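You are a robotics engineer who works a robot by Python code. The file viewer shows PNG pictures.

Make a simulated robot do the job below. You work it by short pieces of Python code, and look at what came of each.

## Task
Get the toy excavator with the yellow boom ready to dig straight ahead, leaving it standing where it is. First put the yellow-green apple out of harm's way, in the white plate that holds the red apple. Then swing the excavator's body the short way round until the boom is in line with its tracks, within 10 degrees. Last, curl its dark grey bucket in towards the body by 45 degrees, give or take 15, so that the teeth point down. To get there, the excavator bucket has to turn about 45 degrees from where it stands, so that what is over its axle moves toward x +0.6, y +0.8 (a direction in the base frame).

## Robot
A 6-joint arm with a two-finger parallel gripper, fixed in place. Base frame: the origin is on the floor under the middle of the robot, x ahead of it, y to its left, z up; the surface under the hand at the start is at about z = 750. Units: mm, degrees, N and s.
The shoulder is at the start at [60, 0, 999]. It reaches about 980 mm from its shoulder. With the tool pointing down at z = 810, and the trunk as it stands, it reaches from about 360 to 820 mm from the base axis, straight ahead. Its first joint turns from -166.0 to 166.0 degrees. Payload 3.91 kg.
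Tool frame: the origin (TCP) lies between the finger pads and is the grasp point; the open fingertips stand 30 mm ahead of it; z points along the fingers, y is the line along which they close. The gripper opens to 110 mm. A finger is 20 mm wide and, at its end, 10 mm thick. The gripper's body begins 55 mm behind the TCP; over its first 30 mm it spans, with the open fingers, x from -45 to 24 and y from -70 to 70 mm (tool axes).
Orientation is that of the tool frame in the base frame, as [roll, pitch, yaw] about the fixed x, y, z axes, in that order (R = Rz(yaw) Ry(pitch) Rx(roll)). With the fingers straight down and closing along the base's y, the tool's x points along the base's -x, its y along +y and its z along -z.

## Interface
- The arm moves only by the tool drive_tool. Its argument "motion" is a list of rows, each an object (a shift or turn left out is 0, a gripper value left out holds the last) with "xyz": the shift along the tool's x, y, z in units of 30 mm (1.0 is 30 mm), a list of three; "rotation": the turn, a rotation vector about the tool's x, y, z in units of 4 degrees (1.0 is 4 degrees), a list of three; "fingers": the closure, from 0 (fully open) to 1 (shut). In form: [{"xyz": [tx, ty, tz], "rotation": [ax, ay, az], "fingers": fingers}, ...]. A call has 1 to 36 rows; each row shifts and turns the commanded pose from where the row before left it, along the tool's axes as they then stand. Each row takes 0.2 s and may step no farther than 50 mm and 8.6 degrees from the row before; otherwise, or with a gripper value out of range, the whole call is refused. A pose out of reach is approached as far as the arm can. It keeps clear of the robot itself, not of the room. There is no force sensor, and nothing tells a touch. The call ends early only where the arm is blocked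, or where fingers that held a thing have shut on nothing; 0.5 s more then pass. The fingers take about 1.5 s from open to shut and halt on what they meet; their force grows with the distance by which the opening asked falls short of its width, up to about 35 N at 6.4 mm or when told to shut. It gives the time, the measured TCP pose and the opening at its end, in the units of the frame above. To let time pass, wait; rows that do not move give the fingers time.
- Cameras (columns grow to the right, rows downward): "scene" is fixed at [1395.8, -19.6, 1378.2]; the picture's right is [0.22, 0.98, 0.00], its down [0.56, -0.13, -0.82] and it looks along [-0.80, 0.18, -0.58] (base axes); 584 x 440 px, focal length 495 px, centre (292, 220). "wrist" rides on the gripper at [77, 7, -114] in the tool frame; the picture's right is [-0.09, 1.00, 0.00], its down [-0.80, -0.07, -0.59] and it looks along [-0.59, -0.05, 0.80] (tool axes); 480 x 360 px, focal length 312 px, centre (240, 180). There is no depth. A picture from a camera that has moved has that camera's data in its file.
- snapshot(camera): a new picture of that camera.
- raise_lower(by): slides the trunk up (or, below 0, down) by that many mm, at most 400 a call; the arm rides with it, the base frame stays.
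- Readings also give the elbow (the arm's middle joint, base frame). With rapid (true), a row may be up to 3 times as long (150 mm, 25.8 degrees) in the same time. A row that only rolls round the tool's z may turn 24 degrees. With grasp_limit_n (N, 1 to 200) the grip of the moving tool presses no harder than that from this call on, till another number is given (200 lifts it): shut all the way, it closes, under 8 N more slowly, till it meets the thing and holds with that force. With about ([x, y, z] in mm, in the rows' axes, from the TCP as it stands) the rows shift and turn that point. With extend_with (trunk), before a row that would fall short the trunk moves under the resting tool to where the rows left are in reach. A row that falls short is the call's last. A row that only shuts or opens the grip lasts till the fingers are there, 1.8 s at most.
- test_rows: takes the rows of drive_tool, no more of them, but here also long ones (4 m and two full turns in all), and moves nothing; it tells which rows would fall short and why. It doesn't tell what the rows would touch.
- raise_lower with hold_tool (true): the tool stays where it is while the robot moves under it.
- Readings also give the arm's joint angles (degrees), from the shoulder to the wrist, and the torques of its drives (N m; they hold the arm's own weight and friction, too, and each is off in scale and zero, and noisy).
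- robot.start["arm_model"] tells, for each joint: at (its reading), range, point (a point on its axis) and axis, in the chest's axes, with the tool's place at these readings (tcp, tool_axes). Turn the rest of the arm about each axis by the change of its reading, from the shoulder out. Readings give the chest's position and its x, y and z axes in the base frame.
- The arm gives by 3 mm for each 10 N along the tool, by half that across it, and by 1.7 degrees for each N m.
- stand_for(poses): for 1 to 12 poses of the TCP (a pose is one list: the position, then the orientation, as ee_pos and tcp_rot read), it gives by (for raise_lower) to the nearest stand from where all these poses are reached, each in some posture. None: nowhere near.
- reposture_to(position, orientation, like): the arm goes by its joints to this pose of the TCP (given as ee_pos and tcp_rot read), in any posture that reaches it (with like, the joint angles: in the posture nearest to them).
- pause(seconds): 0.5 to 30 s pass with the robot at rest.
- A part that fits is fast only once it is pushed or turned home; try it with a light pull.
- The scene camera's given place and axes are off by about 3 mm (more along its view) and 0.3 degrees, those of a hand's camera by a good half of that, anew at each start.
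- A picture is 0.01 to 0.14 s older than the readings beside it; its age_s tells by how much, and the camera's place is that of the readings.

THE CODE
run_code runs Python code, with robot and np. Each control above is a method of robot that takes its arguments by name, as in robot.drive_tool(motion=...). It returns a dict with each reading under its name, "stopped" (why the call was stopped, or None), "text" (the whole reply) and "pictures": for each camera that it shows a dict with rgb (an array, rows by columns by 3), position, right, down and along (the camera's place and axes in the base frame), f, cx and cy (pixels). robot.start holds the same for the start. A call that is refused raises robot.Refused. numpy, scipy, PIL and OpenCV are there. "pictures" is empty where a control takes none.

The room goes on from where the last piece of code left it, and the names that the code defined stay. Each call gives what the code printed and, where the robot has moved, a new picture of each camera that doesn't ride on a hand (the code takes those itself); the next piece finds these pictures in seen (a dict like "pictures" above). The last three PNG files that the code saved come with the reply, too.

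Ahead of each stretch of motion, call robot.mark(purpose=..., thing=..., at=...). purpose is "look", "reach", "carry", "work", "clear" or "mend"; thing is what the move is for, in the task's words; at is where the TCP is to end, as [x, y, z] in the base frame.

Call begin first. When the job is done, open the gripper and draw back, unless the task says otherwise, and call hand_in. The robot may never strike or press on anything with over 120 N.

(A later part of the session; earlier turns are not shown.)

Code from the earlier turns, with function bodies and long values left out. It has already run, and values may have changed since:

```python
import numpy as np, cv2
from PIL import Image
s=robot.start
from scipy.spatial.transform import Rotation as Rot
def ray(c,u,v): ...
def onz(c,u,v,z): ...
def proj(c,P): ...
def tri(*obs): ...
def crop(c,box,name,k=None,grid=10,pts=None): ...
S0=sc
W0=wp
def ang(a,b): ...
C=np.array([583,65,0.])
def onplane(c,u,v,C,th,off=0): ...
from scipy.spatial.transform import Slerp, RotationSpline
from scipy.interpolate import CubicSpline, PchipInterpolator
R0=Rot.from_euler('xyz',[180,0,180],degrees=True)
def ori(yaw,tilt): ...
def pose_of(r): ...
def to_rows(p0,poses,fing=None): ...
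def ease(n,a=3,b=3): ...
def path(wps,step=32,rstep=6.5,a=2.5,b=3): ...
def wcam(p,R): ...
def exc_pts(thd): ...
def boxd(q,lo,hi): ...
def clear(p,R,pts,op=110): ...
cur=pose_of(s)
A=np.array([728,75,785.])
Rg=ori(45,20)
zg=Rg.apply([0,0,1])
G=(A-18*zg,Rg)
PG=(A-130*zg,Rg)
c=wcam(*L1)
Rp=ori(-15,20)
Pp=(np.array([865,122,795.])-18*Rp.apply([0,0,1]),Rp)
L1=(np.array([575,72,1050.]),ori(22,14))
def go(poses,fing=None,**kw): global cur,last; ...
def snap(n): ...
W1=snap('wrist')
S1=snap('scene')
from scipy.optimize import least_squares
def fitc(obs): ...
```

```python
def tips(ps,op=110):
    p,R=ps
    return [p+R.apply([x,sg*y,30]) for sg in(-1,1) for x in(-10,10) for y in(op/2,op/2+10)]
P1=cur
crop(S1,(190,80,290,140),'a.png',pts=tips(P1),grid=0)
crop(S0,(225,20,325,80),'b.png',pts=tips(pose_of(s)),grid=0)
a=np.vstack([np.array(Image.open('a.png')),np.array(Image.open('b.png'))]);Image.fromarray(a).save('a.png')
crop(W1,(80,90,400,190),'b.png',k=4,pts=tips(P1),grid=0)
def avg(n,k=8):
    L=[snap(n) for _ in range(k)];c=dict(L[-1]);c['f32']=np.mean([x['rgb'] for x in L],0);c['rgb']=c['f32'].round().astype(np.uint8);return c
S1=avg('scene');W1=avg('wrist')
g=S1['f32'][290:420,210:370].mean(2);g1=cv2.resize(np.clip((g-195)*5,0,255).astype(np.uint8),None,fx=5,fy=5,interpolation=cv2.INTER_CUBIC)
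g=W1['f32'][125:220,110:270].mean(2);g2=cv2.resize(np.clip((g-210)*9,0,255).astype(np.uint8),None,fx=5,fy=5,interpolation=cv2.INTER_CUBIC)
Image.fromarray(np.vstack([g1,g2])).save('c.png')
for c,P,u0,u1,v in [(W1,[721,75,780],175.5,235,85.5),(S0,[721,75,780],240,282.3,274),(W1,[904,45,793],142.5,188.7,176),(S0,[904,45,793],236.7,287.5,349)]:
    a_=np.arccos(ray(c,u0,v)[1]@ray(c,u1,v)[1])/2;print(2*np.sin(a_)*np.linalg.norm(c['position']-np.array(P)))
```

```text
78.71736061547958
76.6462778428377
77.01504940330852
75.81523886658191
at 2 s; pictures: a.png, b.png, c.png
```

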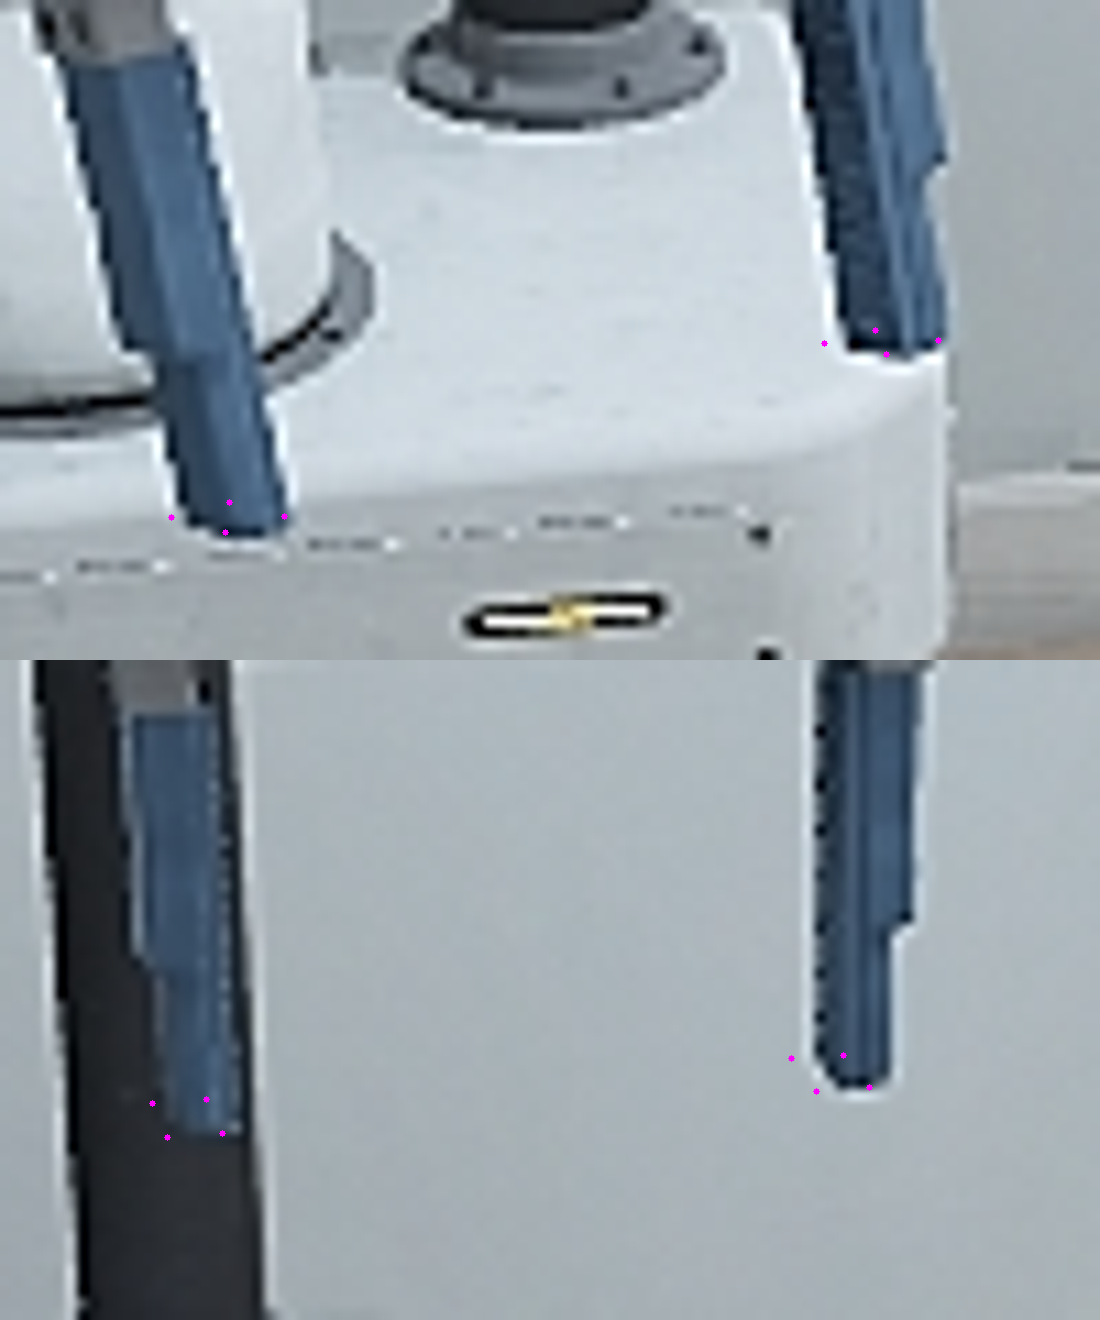

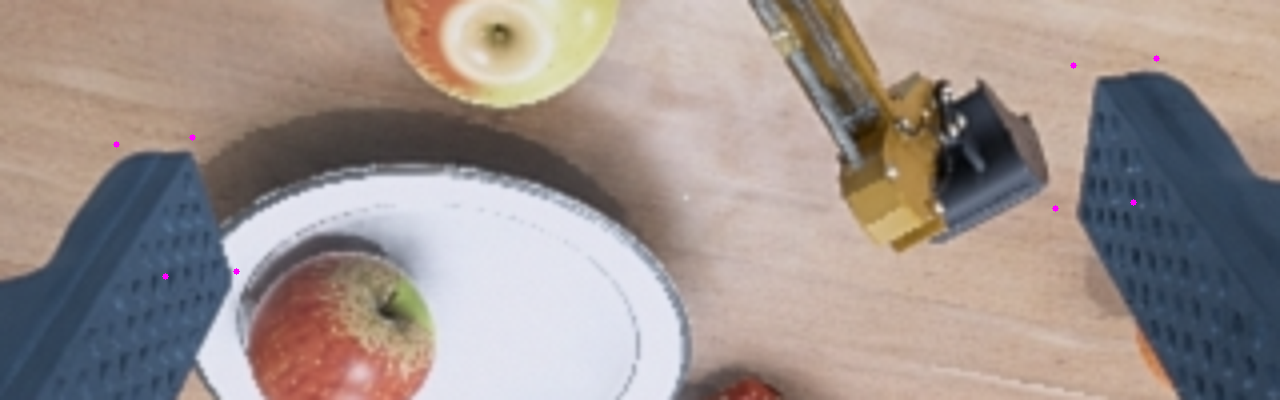

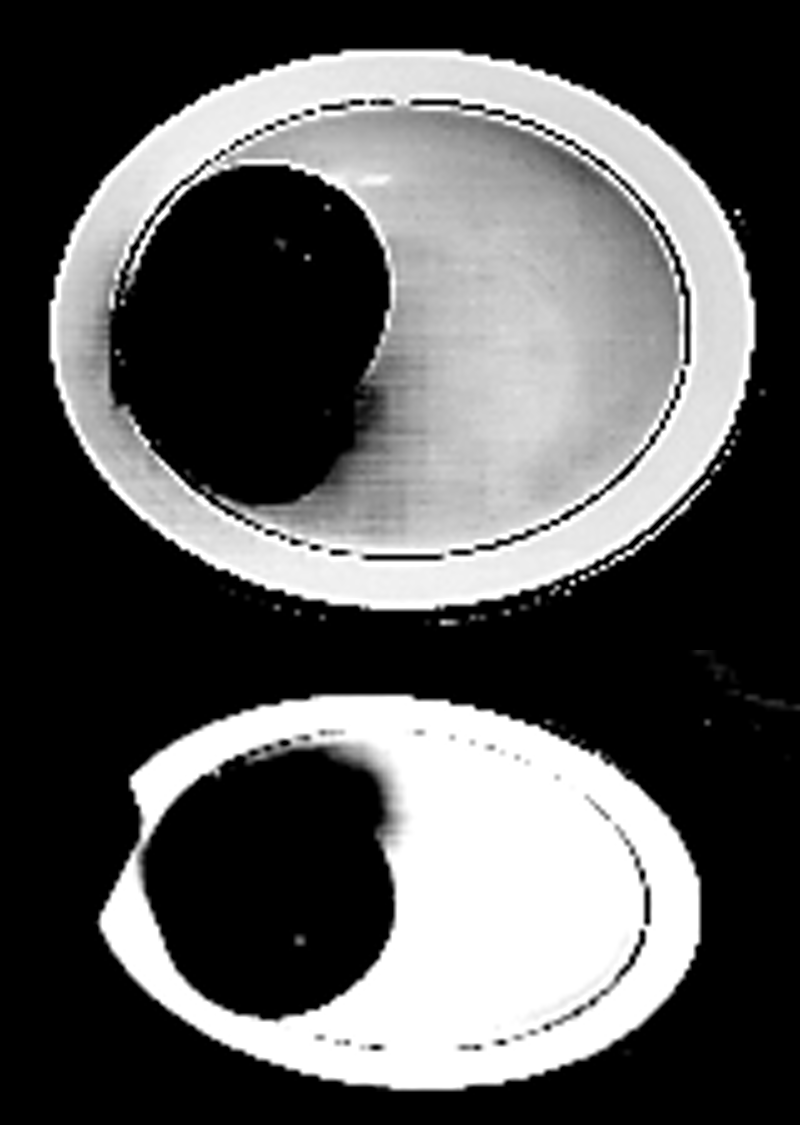

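```python
PC=np.array([908.5,86.5]);RED=np.array([904.5,43.5,795.])
def platez(q):
    r=np.linalg.norm(q[:,:2]-PC,axis=1);return np.interp(r,[0,55,70,82,86,110,112],[758,758,768,783,785,789,750])
def ori2(yaw,tilt,phi):
    ax=np.array([np.sin(np.radians(phi)),-np.cos(np.radians(phi)),0])
    return Rot.from_rotvec(ax*tilt,degrees=True)*Rot.from_euler('z',yaw,degrees=True)*R0
def fpts(op):
    L=[]
    for sg in(-1,1):
        for x in(-10,0,10):
            for z in (30,20,10,0,-15,-30,-55):
                for y in (op/2,op/2+(10 if z>0 else 15)): L.append([x,sg*y,z])
    return np.array(L)
F=fpts(86);res=[]
for al in range(85,135,5):
  Ap=np.r_[PC+43*np.array([np.cos(np.radians(al)),np.sin(np.radians(al))]),794]
  gap=np.linalg.norm(Ap-RED)-77
  for yaw in range(-80,81,5):
    for tilt in (22,25,28,31,34):
      for phi in range(-40,51,10):
        R=ori2(yaw,tilt,phi);z=R.apply([0,0,1]);p=Ap-18*z;w=p-205*z
        reach=np.linalg.norm(w+[0,0,50]-[60,0,999])
        if reach>760: continue
        q=p+R.apply(F)
        c1=(q[:,2]-platez(q)).min();c2=np.linalg.norm(q-RED,axis=1).min()-38.5
        res.append((min(c1,c2,gap*1.3),al,yaw,tilt,phi,round(gap,1),round(c1,1),round(c2,1),round(reach)))
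res.sort(key=lambda x:(-round(x[0]),abs(x[2])+x[3]))
for r in res[:14]:print(r)
print()
for r in [r for r in res if r[2]>0][:10]:print(r)
print()
for r in [r for r in res if -36<r[2]<0][:10]:print(r)
```

```text
(np.float64(8.051448993411183), 115, -35, 22, 10, np.float64(6.2), np.float64(8.2), np.float64(10.8), 758)
(np.float64(7.653501327616937), 115, -40, 22, 0, np.float64(6.2), np.float64(7.7), np.float64(14.6), 759)
(np.float64(7.7562753002681575), 115, -45, 22, 0, np.float64(6.2), np.float64(7.8), np.float64(19.3), 759)
(np.float64(8.051448993411183), 115, -45, 25, -10, np.float64(6.2), np.float64(8.3), np.float64(17.8), 753)
(np.float64(7.5457336124839), 110, -40, 31, -10, np.float64(7.1), np.float64(7.5), np.float64(11.0), 736)
(np.float64(7.605122838574857), 115, -40, 31, -10, np.float64(6.2), np.float64(7.6), np.float64(12.1), 733)
(np.float64(7.888756748553533), 115, -50, 25, -20, np.float64(6.2), np.float64(7.9), np.float64(20.6), 760)
(np.float64(7.743761797044044), 110, -50, 28, -20, np.float64(7.1), np.float64(7.7), np.float64(19.2), 754)
(np.float64(7.7015803111851255), 115, -50, 28, -20, np.float64(6.2), np.float64(7.7), np.float64(20.0), 751)
(np.float64(7.6953815405161095), 115, -45, 34, -20, np.float64(6.2), np.float64(7.7), np.float64(14.6), 733)
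(np.float64(7.5457336124839), 100, -50, 31, -20, np.float64(8.4), np.float64(7.5), np.float64(15.7), 753)
(np.float64(7.605122838574857), 105, -50, 31, -20, np.float64(7.8), np.float64(7.6), np.float64(17.2), 749)
(np.float64(7.605122838574857), 110, -50, 31, -20, np.float64(7.1), np.float64(7.6), np.float64(18.6), 746)
(np.float64(7.506855374333895), 115, -50, 34, -30, np.float64(6.2), np.float64(7.5), np.float64(18.0), 747)

(np.float64(-5.214336384502616), 95, 35, 31, 40, np.float64(8.8), np.float64(-5.2), np.float64(-5.2), 760)
(np.float64(-4.637025039637024), 85, 35, 34, 40, np.float64(9.2), np.float64(-4.6), np.float64(-3.1), 759)
(np.float64(-5.0849215009507205), 90, 35, 34, 40, np.float64(9.1), np.float64(-4.9), np.float64(-5.1), 755)
(np.float64(-5.0839401603423084), 105, 45, 34, 50, np.float64(7.8), np.float64(-5.1), np.float64(-4.0), 759)
(np.float64(-6.432854523679005), 110, 45, 34, 50, np.float64(7.1), np.float64(-5.3), np.float64(-6.4), 755)
(np.float64(-7.487199868557013), 95, 30, 28, 30, np.float64(8.8), np.float64(-7.5), np.float64(-6.3), 759)
(np.float64(-7.2683114091332754), 85, 30, 31, 30, np.float64(9.2), np.float64(-7.3), np.float64(-3.5), 757)
(np.float64(-7.476408063603117), 90, 30, 31, 30, np.float64(9.1), np.float64(-7.5), np.float64(-5.1), 753)
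(np.float64(-7.405960130465587), 85, 30, 34, 30, np.float64(9.2), np.float64(-7.4), np.float64(-5.2), 748)
(np.float64(-6.945827548001869), 100, 35, 31, 40, np.float64(8.4), np.float64(-5.3), np.float64(-6.9), 756)

(np.float64(8.051448993411183), 115, -35, 22, 10, np.float64(6.2), np.float64(8.2), np.float64(10.8), 758)
(np.float64(6.7885159470990715), 115, -30, 22, 20, np.float64(6.2), np.float64(7.3), np.float64(6.8), 760)
(np.float64(6.670781040504273), 120, -30, 22, 10, np.float64(5.1), np.float64(7.3), np.float64(7.5), 754)
(np.float64(6.670781040504273), 120, -30, 22, 20, np.float64(5.1), np.float64(7.3), np.float64(8.1), 756)
(np.float64(6.670781040504273), 120, -30, 25, 10, np.float64(5.1), np.float64(7.5), np.float64(7.5), 743)
(np.float64(6.670781040504273), 120, -35, 22, 10, np.float64(5.1), np.float64(8.2), np.float64(12.0), 754)
(np.float64(6.5480662946552), 105, -35, 25, 0, np.float64(7.8), np.float64(6.5), np.float64(7.3), 756)
(np.float64(6.814812018439397), 110, -35, 25, 0, np.float64(7.1), np.float64(6.8), np.float64(8.6), 752)
(np.float64(7.109539550168961), 115, -35, 25, 0, np.float64(6.2), np.float64(7.1), np.float64(9.9), 748)
(np.float64(6.670781040504273), 120, -35, 25, 0, np.float64(5.1), np.float64(7.4), np.float64(11.2), 745)
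at 2 s; pictures: none, as the robot has not moved
```

```python
Rp=ori2(-37,26,-5)
A=np.array([722,74,785.])
for dl in (55,65,75,85):
    Rg=Rot.from_euler('z',dl,degrees=True)*Rp;zg=Rg.apply([0,0,1])
    G=(A-19*zg,Rg);PG=(A-85*zg+[8,-4,0],Rg)
    mid=(np.array([672,28,975.]),Slerp([0,1],Rot.concatenate([cur[1],Rg]))(0.75))
    ps=path([cur,mid,PG])+path([PG,G],step=20)
    cl=np.array([clear(*q,exc_pts(55),100) for q in ps])
    print(dl,PG[0].round(),cl.min(0),(G[0]+Rg.apply(fpts(98)))[:,2].min().round(1),robot.test_rows(motion=to_rows(cur,ps))['text'])
```

```text
55 [706.  41. 861.] [36 22  6] 757.7 every row is in reach
65 [711.  38. 861.] [35 29 26] 757.7 every row is in reach
75 [717.  35. 861.] [31 29 34] 757.7 every row is in reach
85 [724.  33. 861.] [23 30 41] 757.7 every row is in reach
at 2 s; pictures: scene
```

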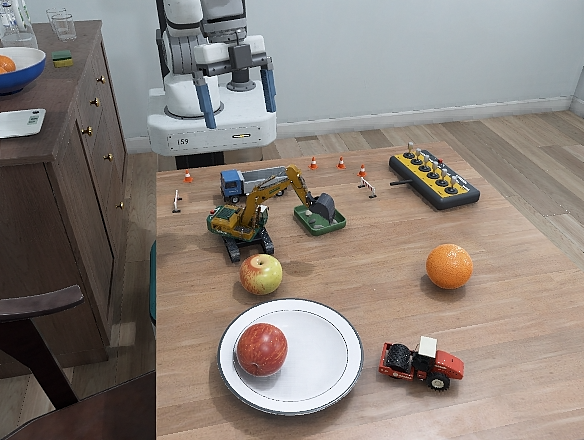

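```python
Rg=Rot.from_euler('z',70,degrees=True)*Rp;zg=Rg.apply([0,0,1])
G=(A-19*zg,Rg);PG=(A-85*zg+[4,-2,0],Rg)
mid=(np.array([668,36,975.]),Slerp([0,1],Rot.concatenate([cur[1],Rg]))(0.75))
robot.mark(purpose='reach',thing='yellow-green apple',at=G[0].round().tolist())
ps=path([cur,mid,PG],step=34)
print(np.array([clear(*q,exc_pts(55),104) for q in ps]).min(0))
go(ps,fing=0.09)
P2=cur;W2=avg('wrist',4);S2=avg('scene',4)
crop(W2,(0,0,480,240),'a.png',k=3,grid=20,pts=[A]);crop(S2,(180,150,340,310),'b.png',pts=tips(cur,last['opening'])+[A])
```

```text
[25 43 77]
None 4.5 [710.5, 39.7, 861.5] [165.2, 21.8, -150.0] 100.0 [3.9, 44.5, 0.0, 86.0, 35.1, 45.4, -60.9] err [0.2 1.5 0.1] 0.3
at 5 s; pictures: scene, a.png, b.png
```

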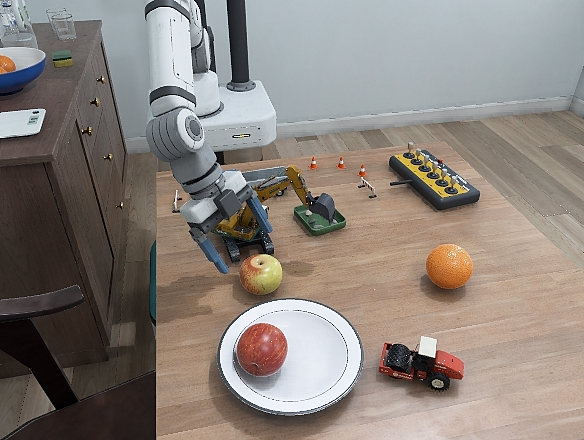

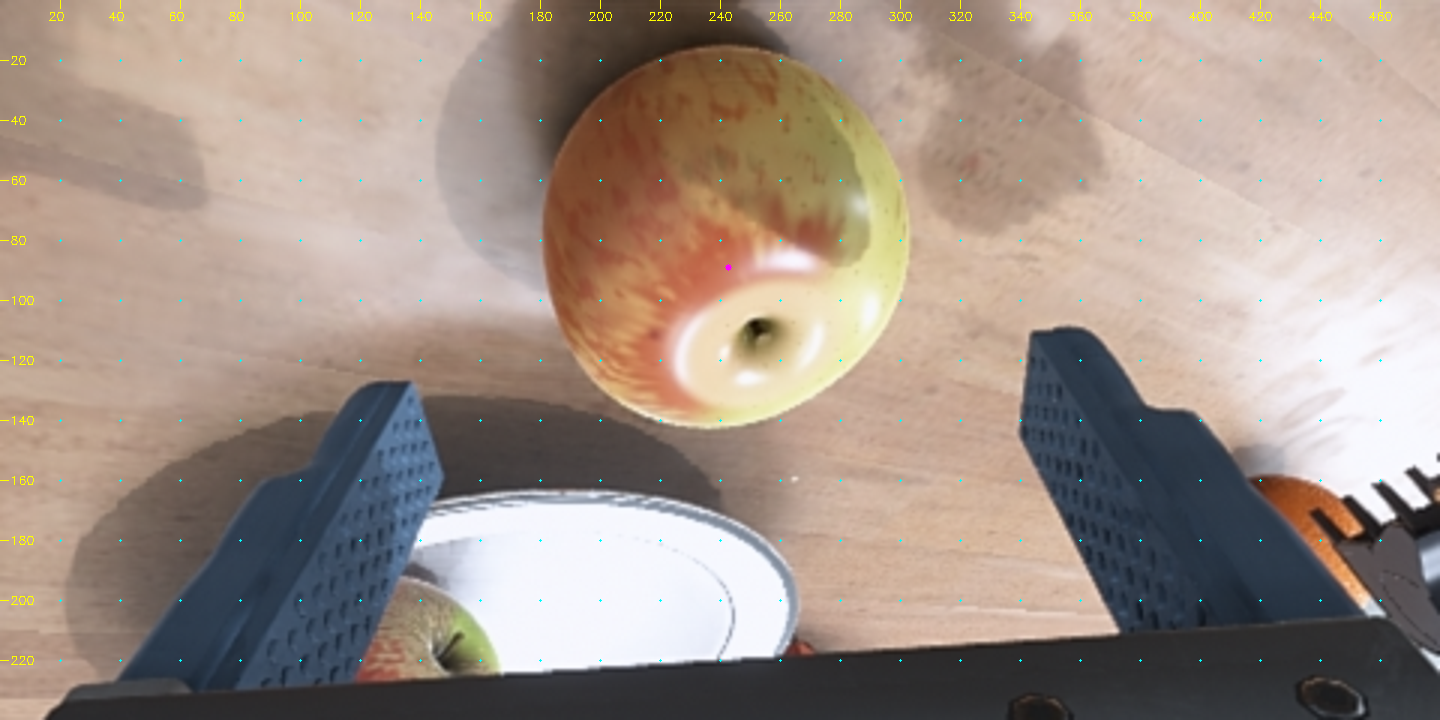

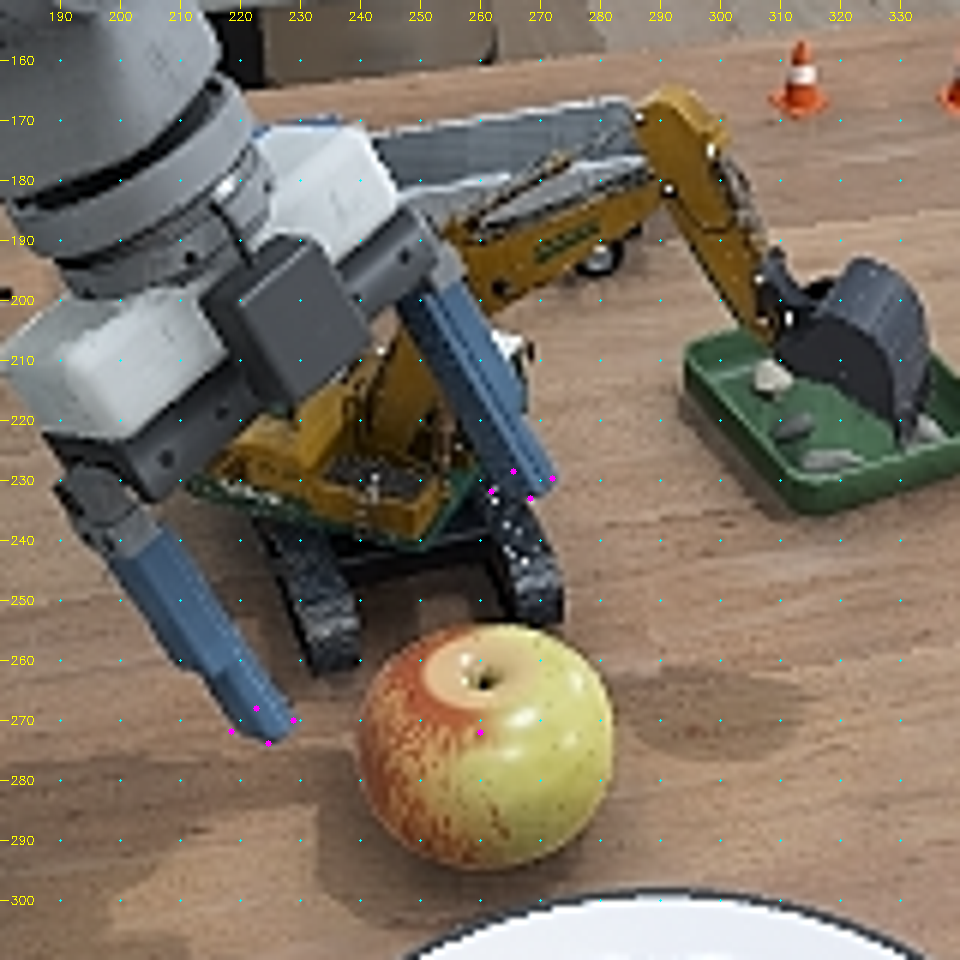

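```python
P0=pose_of(s)
W0['pose']=P0;W1['pose']=P1;W2['pose']=P2
def corr(c,x):
    c=dict(c)
    if 'pose' in c:
        R=c['pose'][1];dp=R.apply(x[6:9]);dR=Rot.from_rotvec(R.apply(x[9:12]),degrees=True)
    else: dp=x[:3];dR=Rot.from_rotvec(x[3:6],degrees=True)
    c['position']=np.array(c['position'])+dp
    for k in('right','down','along'): c[k]=dR.apply(np.array(c[k],float))
    return c
tracks={'stem':[(S0,260.7,263.6),(W1,204.7,98.7),(W2,253,110)],
'speck':[(W1,251.4,139.4),(W2,264.8,159.6)],
'redstem':[(W1,177,167.5),(W2,149,218)],
'foot':[(S0,932/2.5,491/2.5),(W0,990/2.5,148/2.5)],
'stone':[(S0,308.5,212.8),(W0,699/2.5,252/2.5)],
'beacon':[(S0,212.2,211.7),(W0,139.7,147.6)],
'roofFR':[(S0,262,212.5),(W0,209,171)],
'cyl':[(S0,273,177),(W1,276.3,100.5)],
'pinL':[(W0,206,191.7),(W1,261.5,36.3)],
'lamp':[(W0,213.5,197),(W1,268,49.5)],
'red':[(S0,262.2,349.5),(W1,165.6,175.7)],
'apple':[(S0,261.2,274.4),(W1,205.3,86.5),(W2,241.8,82)]}
def tipc(ps,sg,op): return ps[0]+ps[1].apply([0,sg*(op/2+5),30])
known=[(S0,tipc(P0,-1,110),proj(S0,tipc(P0,-1,110))+[1.6,-.2]),(S0,tipc(P0,1,110),proj(S0,tipc(P0,1,110))+[2,-.2]),
(S0,tipc(P1,-1,110),proj(S0,tipc(P1,-1,110))+[.5,.5]),(S0,tipc(P1,1,110),proj(S0,tipc(P1,1,110))+[1.2,.5]),
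(S0,tipc(P2,-1,100),proj(S0,tipc(P2,-1,100))+[0,0]),(S0,tipc(P2,1,100),proj(S0,tipc(P2,1,100))+[.3,-.2])]
k=P1[0]+P1[1].apply([0,0,30]);known.append((W1,k,proj(W1,k)+[2.5,2.5]))
def ba():
    names=list(tracks);X0=np.concatenate([tri(*tracks[n])[0] for n in names])
    def f(x):
        r=list(x[:12]/np.array([3,2,3,.2,.2,.2,1.2,1.2,1.5,.12,.12,.12]))
        for i,n in enumerate(names):
            for c,u,v in tracks[n]: r+=list((proj(corr(c,x),x[12+3*i:15+3*i])-[u,v])/(0.8 if n not in('apple','stem') else 1.5))
        for c,P,uv in known: r+=list((proj(corr(c,x),P)-uv)/0.6)
        return np.array(r)
    r=least_squares(f,np.r_[np.zeros(12),X0]);print(r.x[:12].round(2),np.sqrt((r.fun**2).mean()))
    for i,n in enumerate(names):print(n,r.x[12+3*i:15+3*i].round(1))
    return r.x[:12]
cx=ba()
cS=corr(S0,cx);c1=corr(W1,cx);c2=corr(W2,cx)
print(fitc([(cS,292,310.3),(cS,233.2,355),(cS,347.5,355),(cS,290,401.4),(cS,330.3,388.4),(c1,190,141.3),(c1,239.5,176),(c1,195,204.7),(c1,227,154.5),(c2,244.5,205),(c2,220,182)]))
# apple ellipsoid from silhouettes
sil=[(c2,181,78),(c2,242,15),(c2,303,80),(c2,235,142.7),(c2,200,33),(c2,285,36),(c2,283,120),(c2,195,124),(c1,175.5,85),(c1,235,86),(c1,204,54.5),(c1,206,117),(cS,240,274),(cS,282.3,273),(cS,262,253.7),(cS,260,295.2)]
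def f(x):
    r=[]
    for c,u,v in sil:
        p,d=ray(c,u,v);sc_=np.array([1,1,x[3]/x[4]]);p=(p-x[:3])*sc_;d=d*sc_;d/=np.linalg.norm(d);r.append(np.linalg.norm(p-(p@d)*d)-x[3])
    return r
r=least_squares(f,[722,74,783,38,35]);print(r.x.round(1),np.round(r.fun,1))
```

```text
[-0.8   0.87  0.33  0.01 -0.03  0.19  0.46 -1.26  1.7  -0.07  0.03 -0.  ] 0.47190870204239055
stem [721.3  73.7 804. ]
speck [819.9 172.7 750. ]
redstem [880.7  59.2 789.3]
foot [477.4 379.4 752.5]
stone [521.7 212.8 760.6]
beacon [552.6   2.9 815.7]
roofFR [594.9  99.3 827.3]
cyl [622.  119.7 921.6]
pinL [592.7  99.1 878.8]
lamp [601.5 108.3 880.4]
red [903.   44.6 792.2]
apple [720.7  73.4 778.2]
(array([907.4,  87.4, 781.5,  86.1]), array([ 0.5,  0.1,  0.5,  0.1,  0.3,  0.6, -0. , -0.8, -0.2,  0.1, -1.2]))
[721.2  73.3 778.7  39.5  37. ] [-0.2  0.9  0.5  0.8  0.6 -0.6 -1.9  1.5 -0.3 -0.   1.2  0.9 -2.2 -0.
 -0.  -1.3]
at 5 s; pictures: none, as the robot has not moved
```

```python
A=np.array([721.3,73.4,782.]);G=(A-19*zg,Rg)
ps=path([cur,G],step=20,a=2,b=2.5)
go(ps+[G],fing=[0.12]*len(ps)+[1.0],grasp_limit_n=18)
P3=cur;W3=avg('wrist',2);S3=avg('scene',2)
crop(W3,(0,0,480,240),'a.png',k=3,grid=20);crop(S3,(180,150,340,310),'b.png')
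```

```text
None 7.6 [717.3, 65.7, 798.7] [166.0, 21.5, -149.2] 75.4 [1.3, 51.1, 0.0, 84.6, 37.9, 39.9, -63.3] err [-0.5 -0.2 -0.4] 0.7
at 8 s; pictures: scene, a.png, b.png
```

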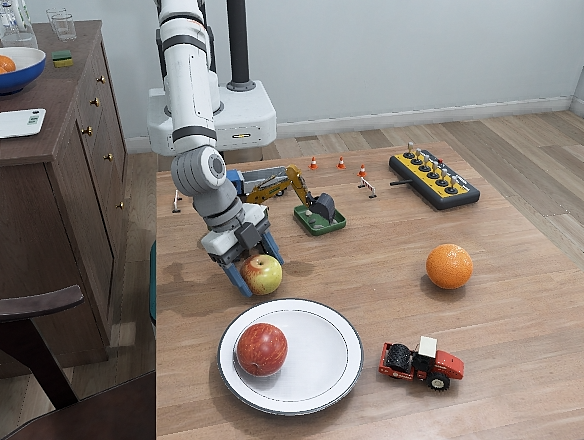

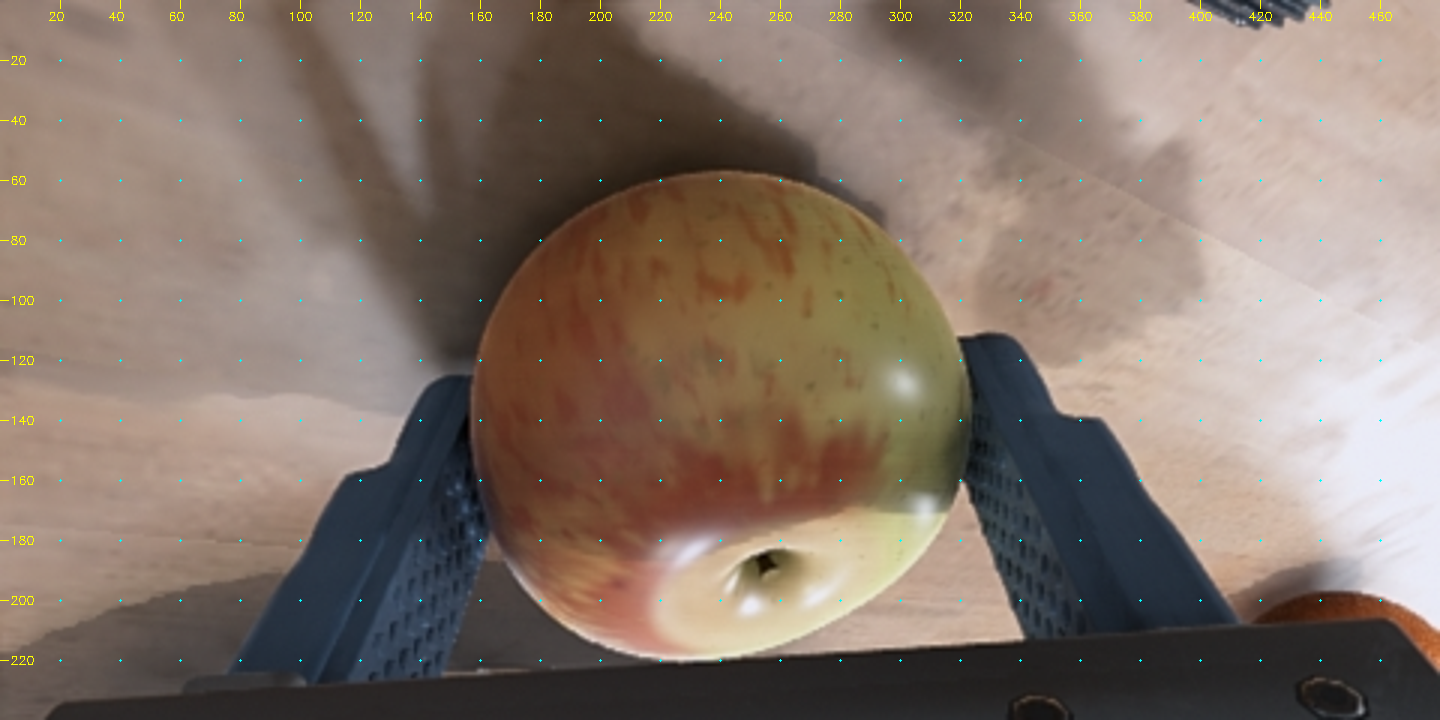

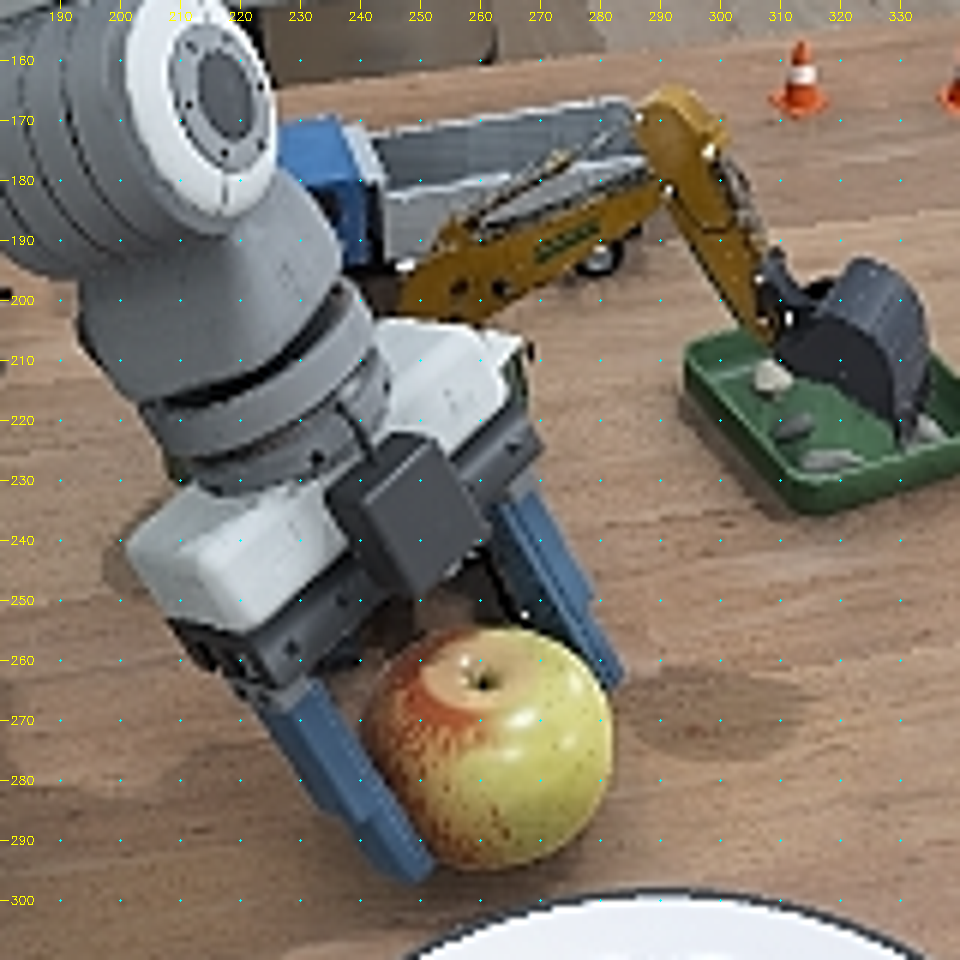

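```python
def armclear(p,R,pts,sh=999):
    w=p-205*R.apply([0,0,1]);S=np.array([60,0,sh]);d=np.linalg.norm(w-S);u=(w-S)/d
    a=(401.7**2-371.9**2+d*d)/(2*d);h=np.sqrt(max(0,401.7**2-a*a));n=np.array([0,0,1.])-u*u[2];n/=np.linalg.norm(n);E=S+a*u+h*n
    def sd(a,b):
        t=np.clip((pts-a)@(b-a)/((b-a)@(b-a)),0,1);return np.linalg.norm(pts-a-t[:,None]*(b-a),axis=1).min()
    return [round(min(sd(E,w),sd(w,p-120*R.apply([0,0,1])))-50),round(d)]
off=cur[1].inv().apply(A-cur[0]);print(off)
Rp=Rot.from_euler('z',-70,degrees=True)*cur[1]
Ap=np.array([894.5,129.5,788.5])
def at(Ac,dz): R=Rot.from_euler('z',dz,degrees=True)*P3[1];return (np.array(Ac,float)-R.apply(off),R)
wps=[cur,at([728,71,822],-3),at([775,80,858],-20),at([850,122,865],-54),at(Ap+[-2,3,42],-70)]
ps=path(wps,step=26,rstep=6.5)
for q in ps+[at(Ap,-70)]:
    a_=q[0]+q[1].apply(off)
    print(a_.round(),clear(*q,exc_pts(55),76),armclear(*q,exc_pts(55)),round(np.linalg.norm(a_-[903,44.6,792])-77.5))
print(robot.test_rows(motion=to_rows(cur,ps+[at(Ap,-70)]))['text'])
crop(W2,(110,140,290,235),'a.png',grid=0)
```

```text
[-7.44580340e-01  1.70009582e-02  1.88049278e+01]
[722.  73. 790.] [35, 32, 36] [61, 620] 106
[724.  71. 808.] [44, 33, 39] [66, 620] 104
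[731.  71. 828.] [59, 36, 43] [72, 623] 100
[747.  74. 844.] [71, 45, 40] [80, 632] 89
[768.  78. 856.] [77, 57, 35] [86, 645] 76
[784.  83. 859.] [85, 64, 26] [87, 654] 65
[798.  90. 861.] [93, 73, 21] [86, 662] 57
[811.  99. 863.] [102, 84, 17] [85, 671] 51
[824. 108. 864.] [112, 96, 25] [87, 681] 47
[837. 116. 865.] [125, 111, 35] [91, 693] 44
[851. 122. 865.] [139, 122, 41] [98, 707] 41
[867. 127. 857.] [151, 123, 44] [90, 723] 33
[881. 130. 843.] [156, 118, 45] [75, 738] 25
[890. 132. 834.] [159, 115, 45] [64, 747] 20
[892. 132. 830.] [160, 114, 46] [60, 750] 19
[894. 130. 788.] [164, 107, 40] [29, 751] 8
every row is in reach
at 8 s; pictures: scene, a.png
```

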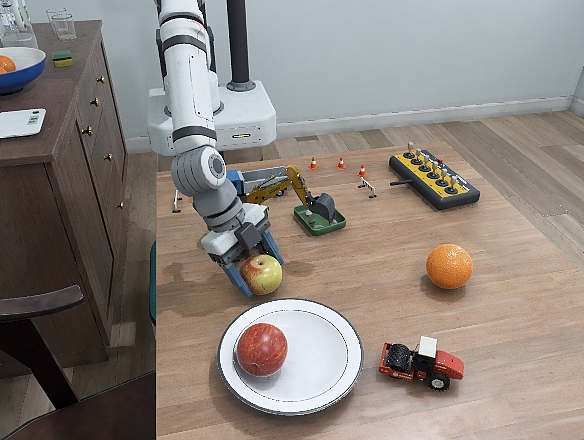

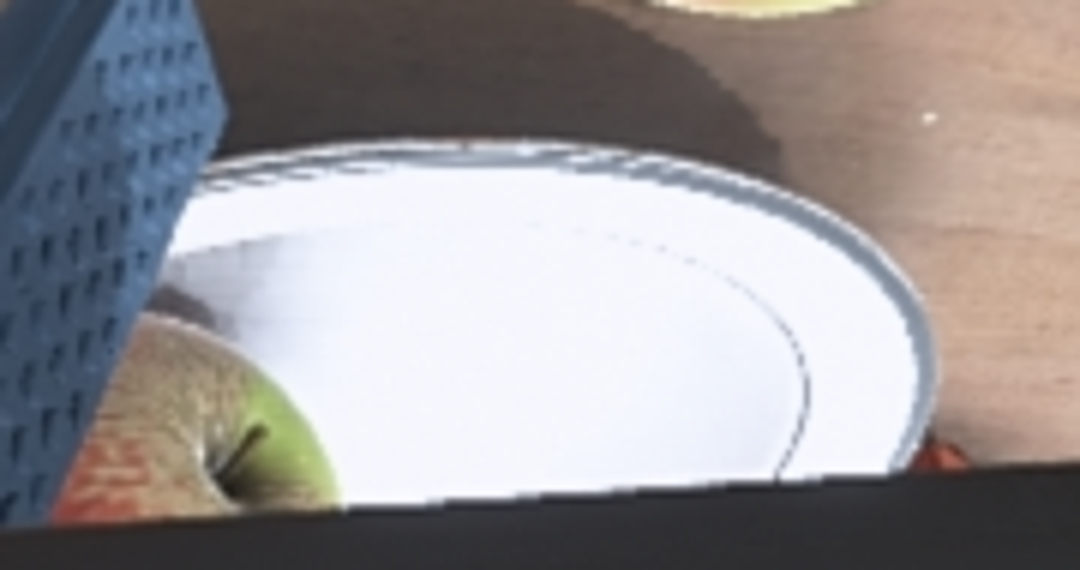

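```python
robot.mark(purpose='carry',thing='yellow-green apple',at=at(Ap,-70)[0].round().tolist())
wps=[cur,at([730,71,822],-3),at([785,80,858],-19),at([852,120,865],-52),at(Ap+[-2,2,36],-70)]
ps=path(wps,step=26,rstep=6.5)
print(np.array([clear(*q,exc_pts(55),76) for q in ps]).min(0))
go(ps)
P4=cur;W4=avg('wrist',2);S4=avg('scene',2);W4['pose']=P4
a_=cur[0]+cur[1].apply(off);print(a_)
crop(corr(W4,cx),(0,0,480,240),'a.png',k=3,grid=20,pts=[a_,[903,44.6,792]]);crop(corr(S4,cx),(200,150,400,420),'b.png',pts=[a_,Ap])
```

```text
[35 32 25]
None 11.8 [884.5, 131.2, 842.7] [165.7, 21.5, 140.6] 75.5 [-10.6, 68.4, 0.0, 40.3, -8.9, 46.8, 52.0] err [ 0.6 -1.4  1.5] 0.29
[893.15347925 130.12413822 826.02247566]
at 12 s; pictures: scene, a.png, b.png
```

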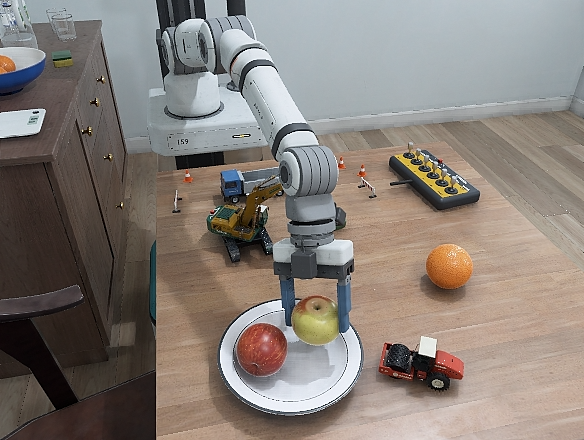

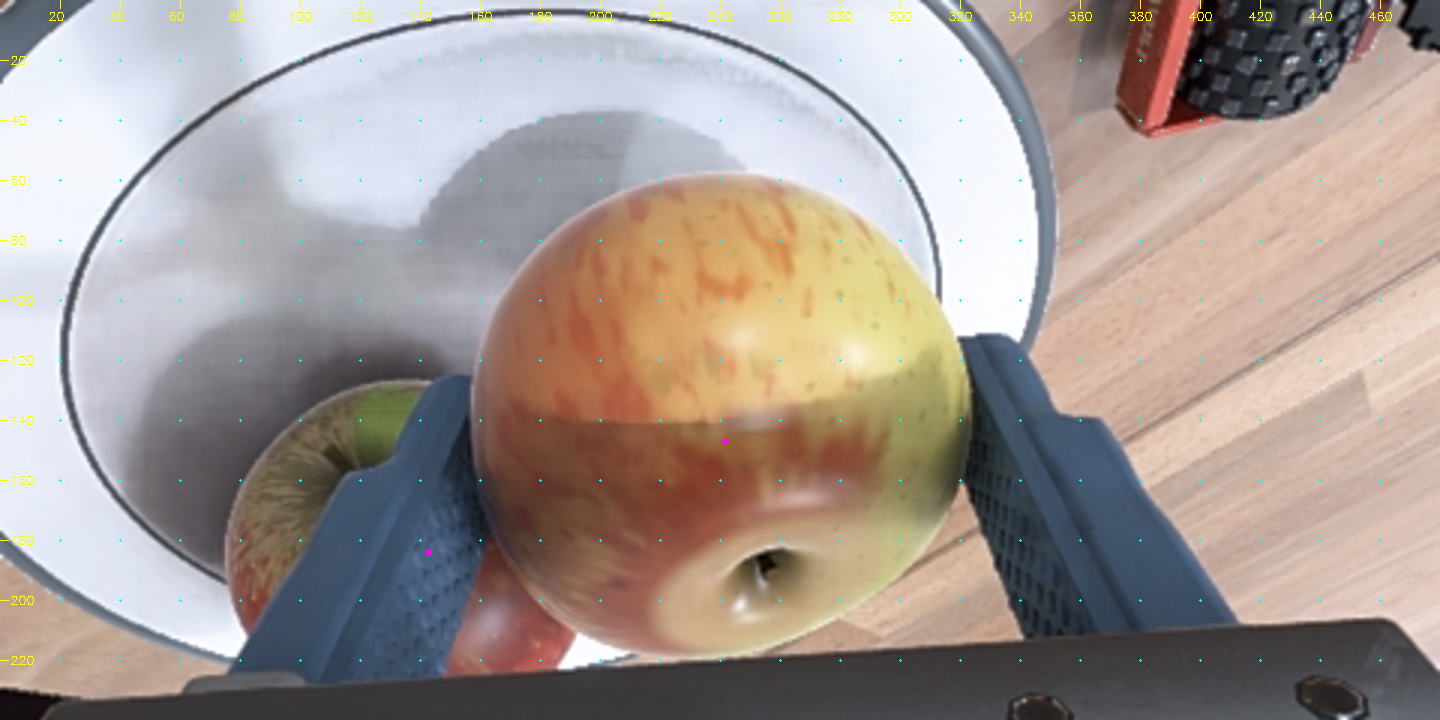

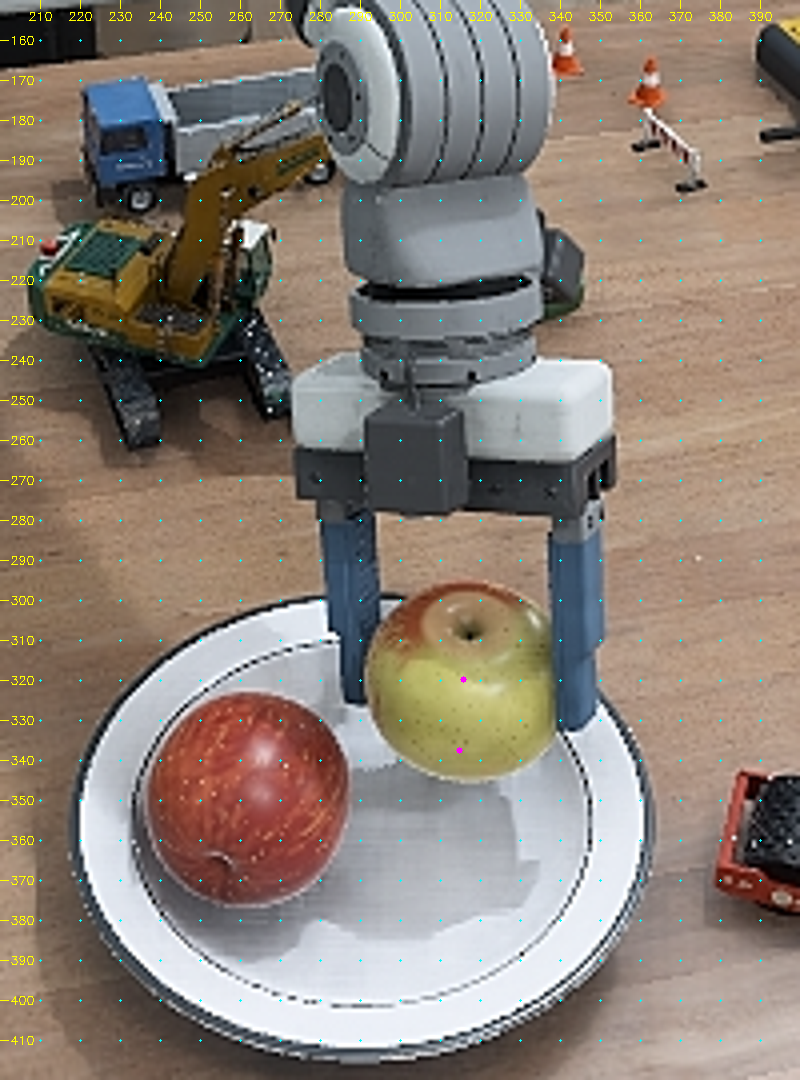

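```python
c4=corr(W4,cx)
pf,e=fitc([(cS,292,310.3),(cS,233.2,355),(cS,347.5,355),(cS,290,401.4),(cS,330.3,388.4),(c4,21.5,118),(c4,185,3.7),(c4,313,95),(c4,60,44.5),(c4,280,33.5),(c4,56,180)]);print(pf,e)
PC=pf[:2];RED=np.array([903,44.6,792])
Ap=np.array([894.5,129,787.5]);T=at(Ap,-70)
q=T[0]+T[1].apply(fpts(85));m1=(q[:,2]-platez(q)+2).min();m2=np.linalg.norm(q-RED,axis=1).min()-38.5;print(m1,m2)
if m1>2.5 and m2>4:
    ps=path([cur,T],step=12,a=1.5,b=3)
    go(ps)
    S5=snap('scene');W5=snap('wrist');print(last['joint torques'])
    crop(W5,(0,0,480,240),'a.png',k=3,grid=20);crop(S5,(200,150,400,420),'b.png')
```

```text
[906.5  86.7 781.4  87. ] [-0.9 -1.6  0.6 -0.2  0.5  1.1 -0.5 -0.   0.5 -0.6  1. ]
1.3312729621645758 10.712091291347903
at 12 s; pictures: none, as the robot has not moved
```

```python
res=[]
for x in (886,888,890,892,894):
  for y in (124,125,126,127,128):
    for dz in (-70,-73,-76,-79,-82):
      for tl in (0,2,4):
        R=Rot.from_euler('y',-tl,degrees=True)*at([0,0,0],dz)[1];a_=np.array([x,y,787.5]);p=a_-R.apply(off)
        q=p+R.apply(fpts(85));m1=(q[:,2]-platez(q)+2).min();m2=np.linalg.norm(q-RED,axis=1).min()-38.5;g=np.linalg.norm(a_-[0,0,2]-RED)-77.5
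        res.append((round(min(m1,m2,g),1),x,y,dz,tl,round(m1,1),round(m2,1),round(g,1),round(np.linalg.norm(a_[:2]-PC)),armclear(p,R,exc_pts(55)),clear(p,R,exc_pts(55))[2]))
res.sort(reverse=True)
for tl in(0,2,4):
  for r in [r for r in res if r[4]==tl][:5]:print(r)
for r in [r for r in res if r[3]>=-73][:5]:print(r)
print(last['elbow'],last['chest position'])
```

```text
(np.float64(4.1), 890, 125, -82, 0, np.float64(4.1), np.float64(19.8), np.float64(4.2), 42, [23, 753], 30)
(np.float64(3.9), 892, 125, -82, 0, np.float64(3.9), np.float64(18.7), np.float64(3.9), 41, [22, 755], 32)
(np.float64(3.8), 888, 125, -82, 0, np.float64(3.8), np.float64(20.9), np.float64(4.5), 43, [24, 751], 28)
(np.float64(3.8), 886, 125, -79, 0, np.float64(3.8), np.float64(20.3), np.float64(4.9), 43, [26, 747], 26)
(np.float64(3.8), 886, 124, -79, 0, np.float64(3.8), np.float64(19.5), np.float64(4.0), 43, [27, 747], 27)
(np.float64(4.4), 888, 125, -79, 2, np.float64(4.4), np.float64(19.0), np.float64(4.5), 43, [25, 742], 25)
(np.float64(4.3), 894, 126, -82, 2, np.float64(4.3), np.float64(18.3), np.float64(4.7), 41, [21, 751], 29)
(np.float64(4.3), 892, 126, -82, 2, np.float64(4.3), np.float64(19.4), np.float64(4.9), 42, [22, 749], 27)
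(np.float64(4.3), 890, 126, -82, 2, np.float64(4.3), np.float64(20.5), np.float64(5.2), 43, [23, 747], 25)
(np.float64(4.3), 888, 126, -79, 2, np.float64(4.3), np.float64(19.7), np.float64(5.5), 43, [25, 743], 24)
(np.float64(3.5), 894, 127, -70, 4, np.float64(3.5), np.float64(9.6), np.float64(5.6), 42, [27, 737], 35)
(np.float64(3.5), 894, 126, -70, 4, np.float64(3.5), np.float64(8.9), np.float64(4.7), 41, [28, 736], 35)
(np.float64(3.5), 894, 125, -70, 4, np.float64(3.5), np.float64(8.2), np.float64(3.7), 40, [28, 736], 36)
(np.float64(3.5), 892, 127, -70, 4, np.float64(3.5), np.float64(10.8), np.float64(5.9), 43, [27, 735], 33)
(np.float64(3.5), 892, 126, -70, 4, np.float64(3.5), np.float64(10.1), np.float64(4.9), 42, [28, 734], 34)
(np.float64(4.0), 886, 124, -73, 2, np.float64(4.0), np.float64(15.2), np.float64(4.0), 43, [29, 736], 30)
(np.float64(3.6), 888, 124, -73, 2, np.float64(3.9), np.float64(13.9), np.float64(3.6), 42, [29, 738], 32)
(np.float64(3.5), 894, 127, -70, 4, np.float64(3.5), np.float64(9.6), np.float64(5.6), 42, [27, 737], 35)
(np.float64(3.5), 894, 126, -70, 4, np.float64(3.5), np.float64(8.9), np.float64(4.7), 41, [28, 736], 35)
(np.float64(3.5), 894, 125, -70, 4, np.float64(3.5), np.float64(8.2), np.float64(3.7), 40, [28, 736], 36)
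[437.2, 70.5, 1113.6] [-0.3, 0.7, 999.5]
at 12 s; pictures: none, as the robot has not moved
```

```python
R=Rot.from_euler('y',-2,degrees=True)*at([0,0,0],-76)[1];Ap=np.array([889,125.7,787.5]);T=(Ap-R.apply(off),R)
robot.mark(purpose='carry',thing='yellow-green apple',at=T[0].round().tolist())
print(last['joint torques'])
go(path([cur,T],step=12,a=1.5,b=3))
S5=snap('scene');W5=snap('wrist');print(last['joint torques'],cur[0]+cur[1].apply(off))
crop(W5,(0,0,480,240),'a.png',k=3,grid=20);crop(S5,(200,150,400,420),'b.png')
```

```text
[0.22, -36.15, 0.3, -12.72, -0.31, -0.44, 0.14]
None 13.3 [881.0, 127.2, 809.0] [164.1, 23.2, 133.8] 75.5 [-11.3, 69.0, 0.0, 45.3, -15.5, 40.5, 63.7] err [ 1.  -0.5  5.1] 0.52
[-3.09, -28.86, 0.36, -7.36, 0.66, 0.17, 0.09] [890.13382751 125.14218939 792.67460229]
at 13 s; pictures: scene, a.png, b.png
```

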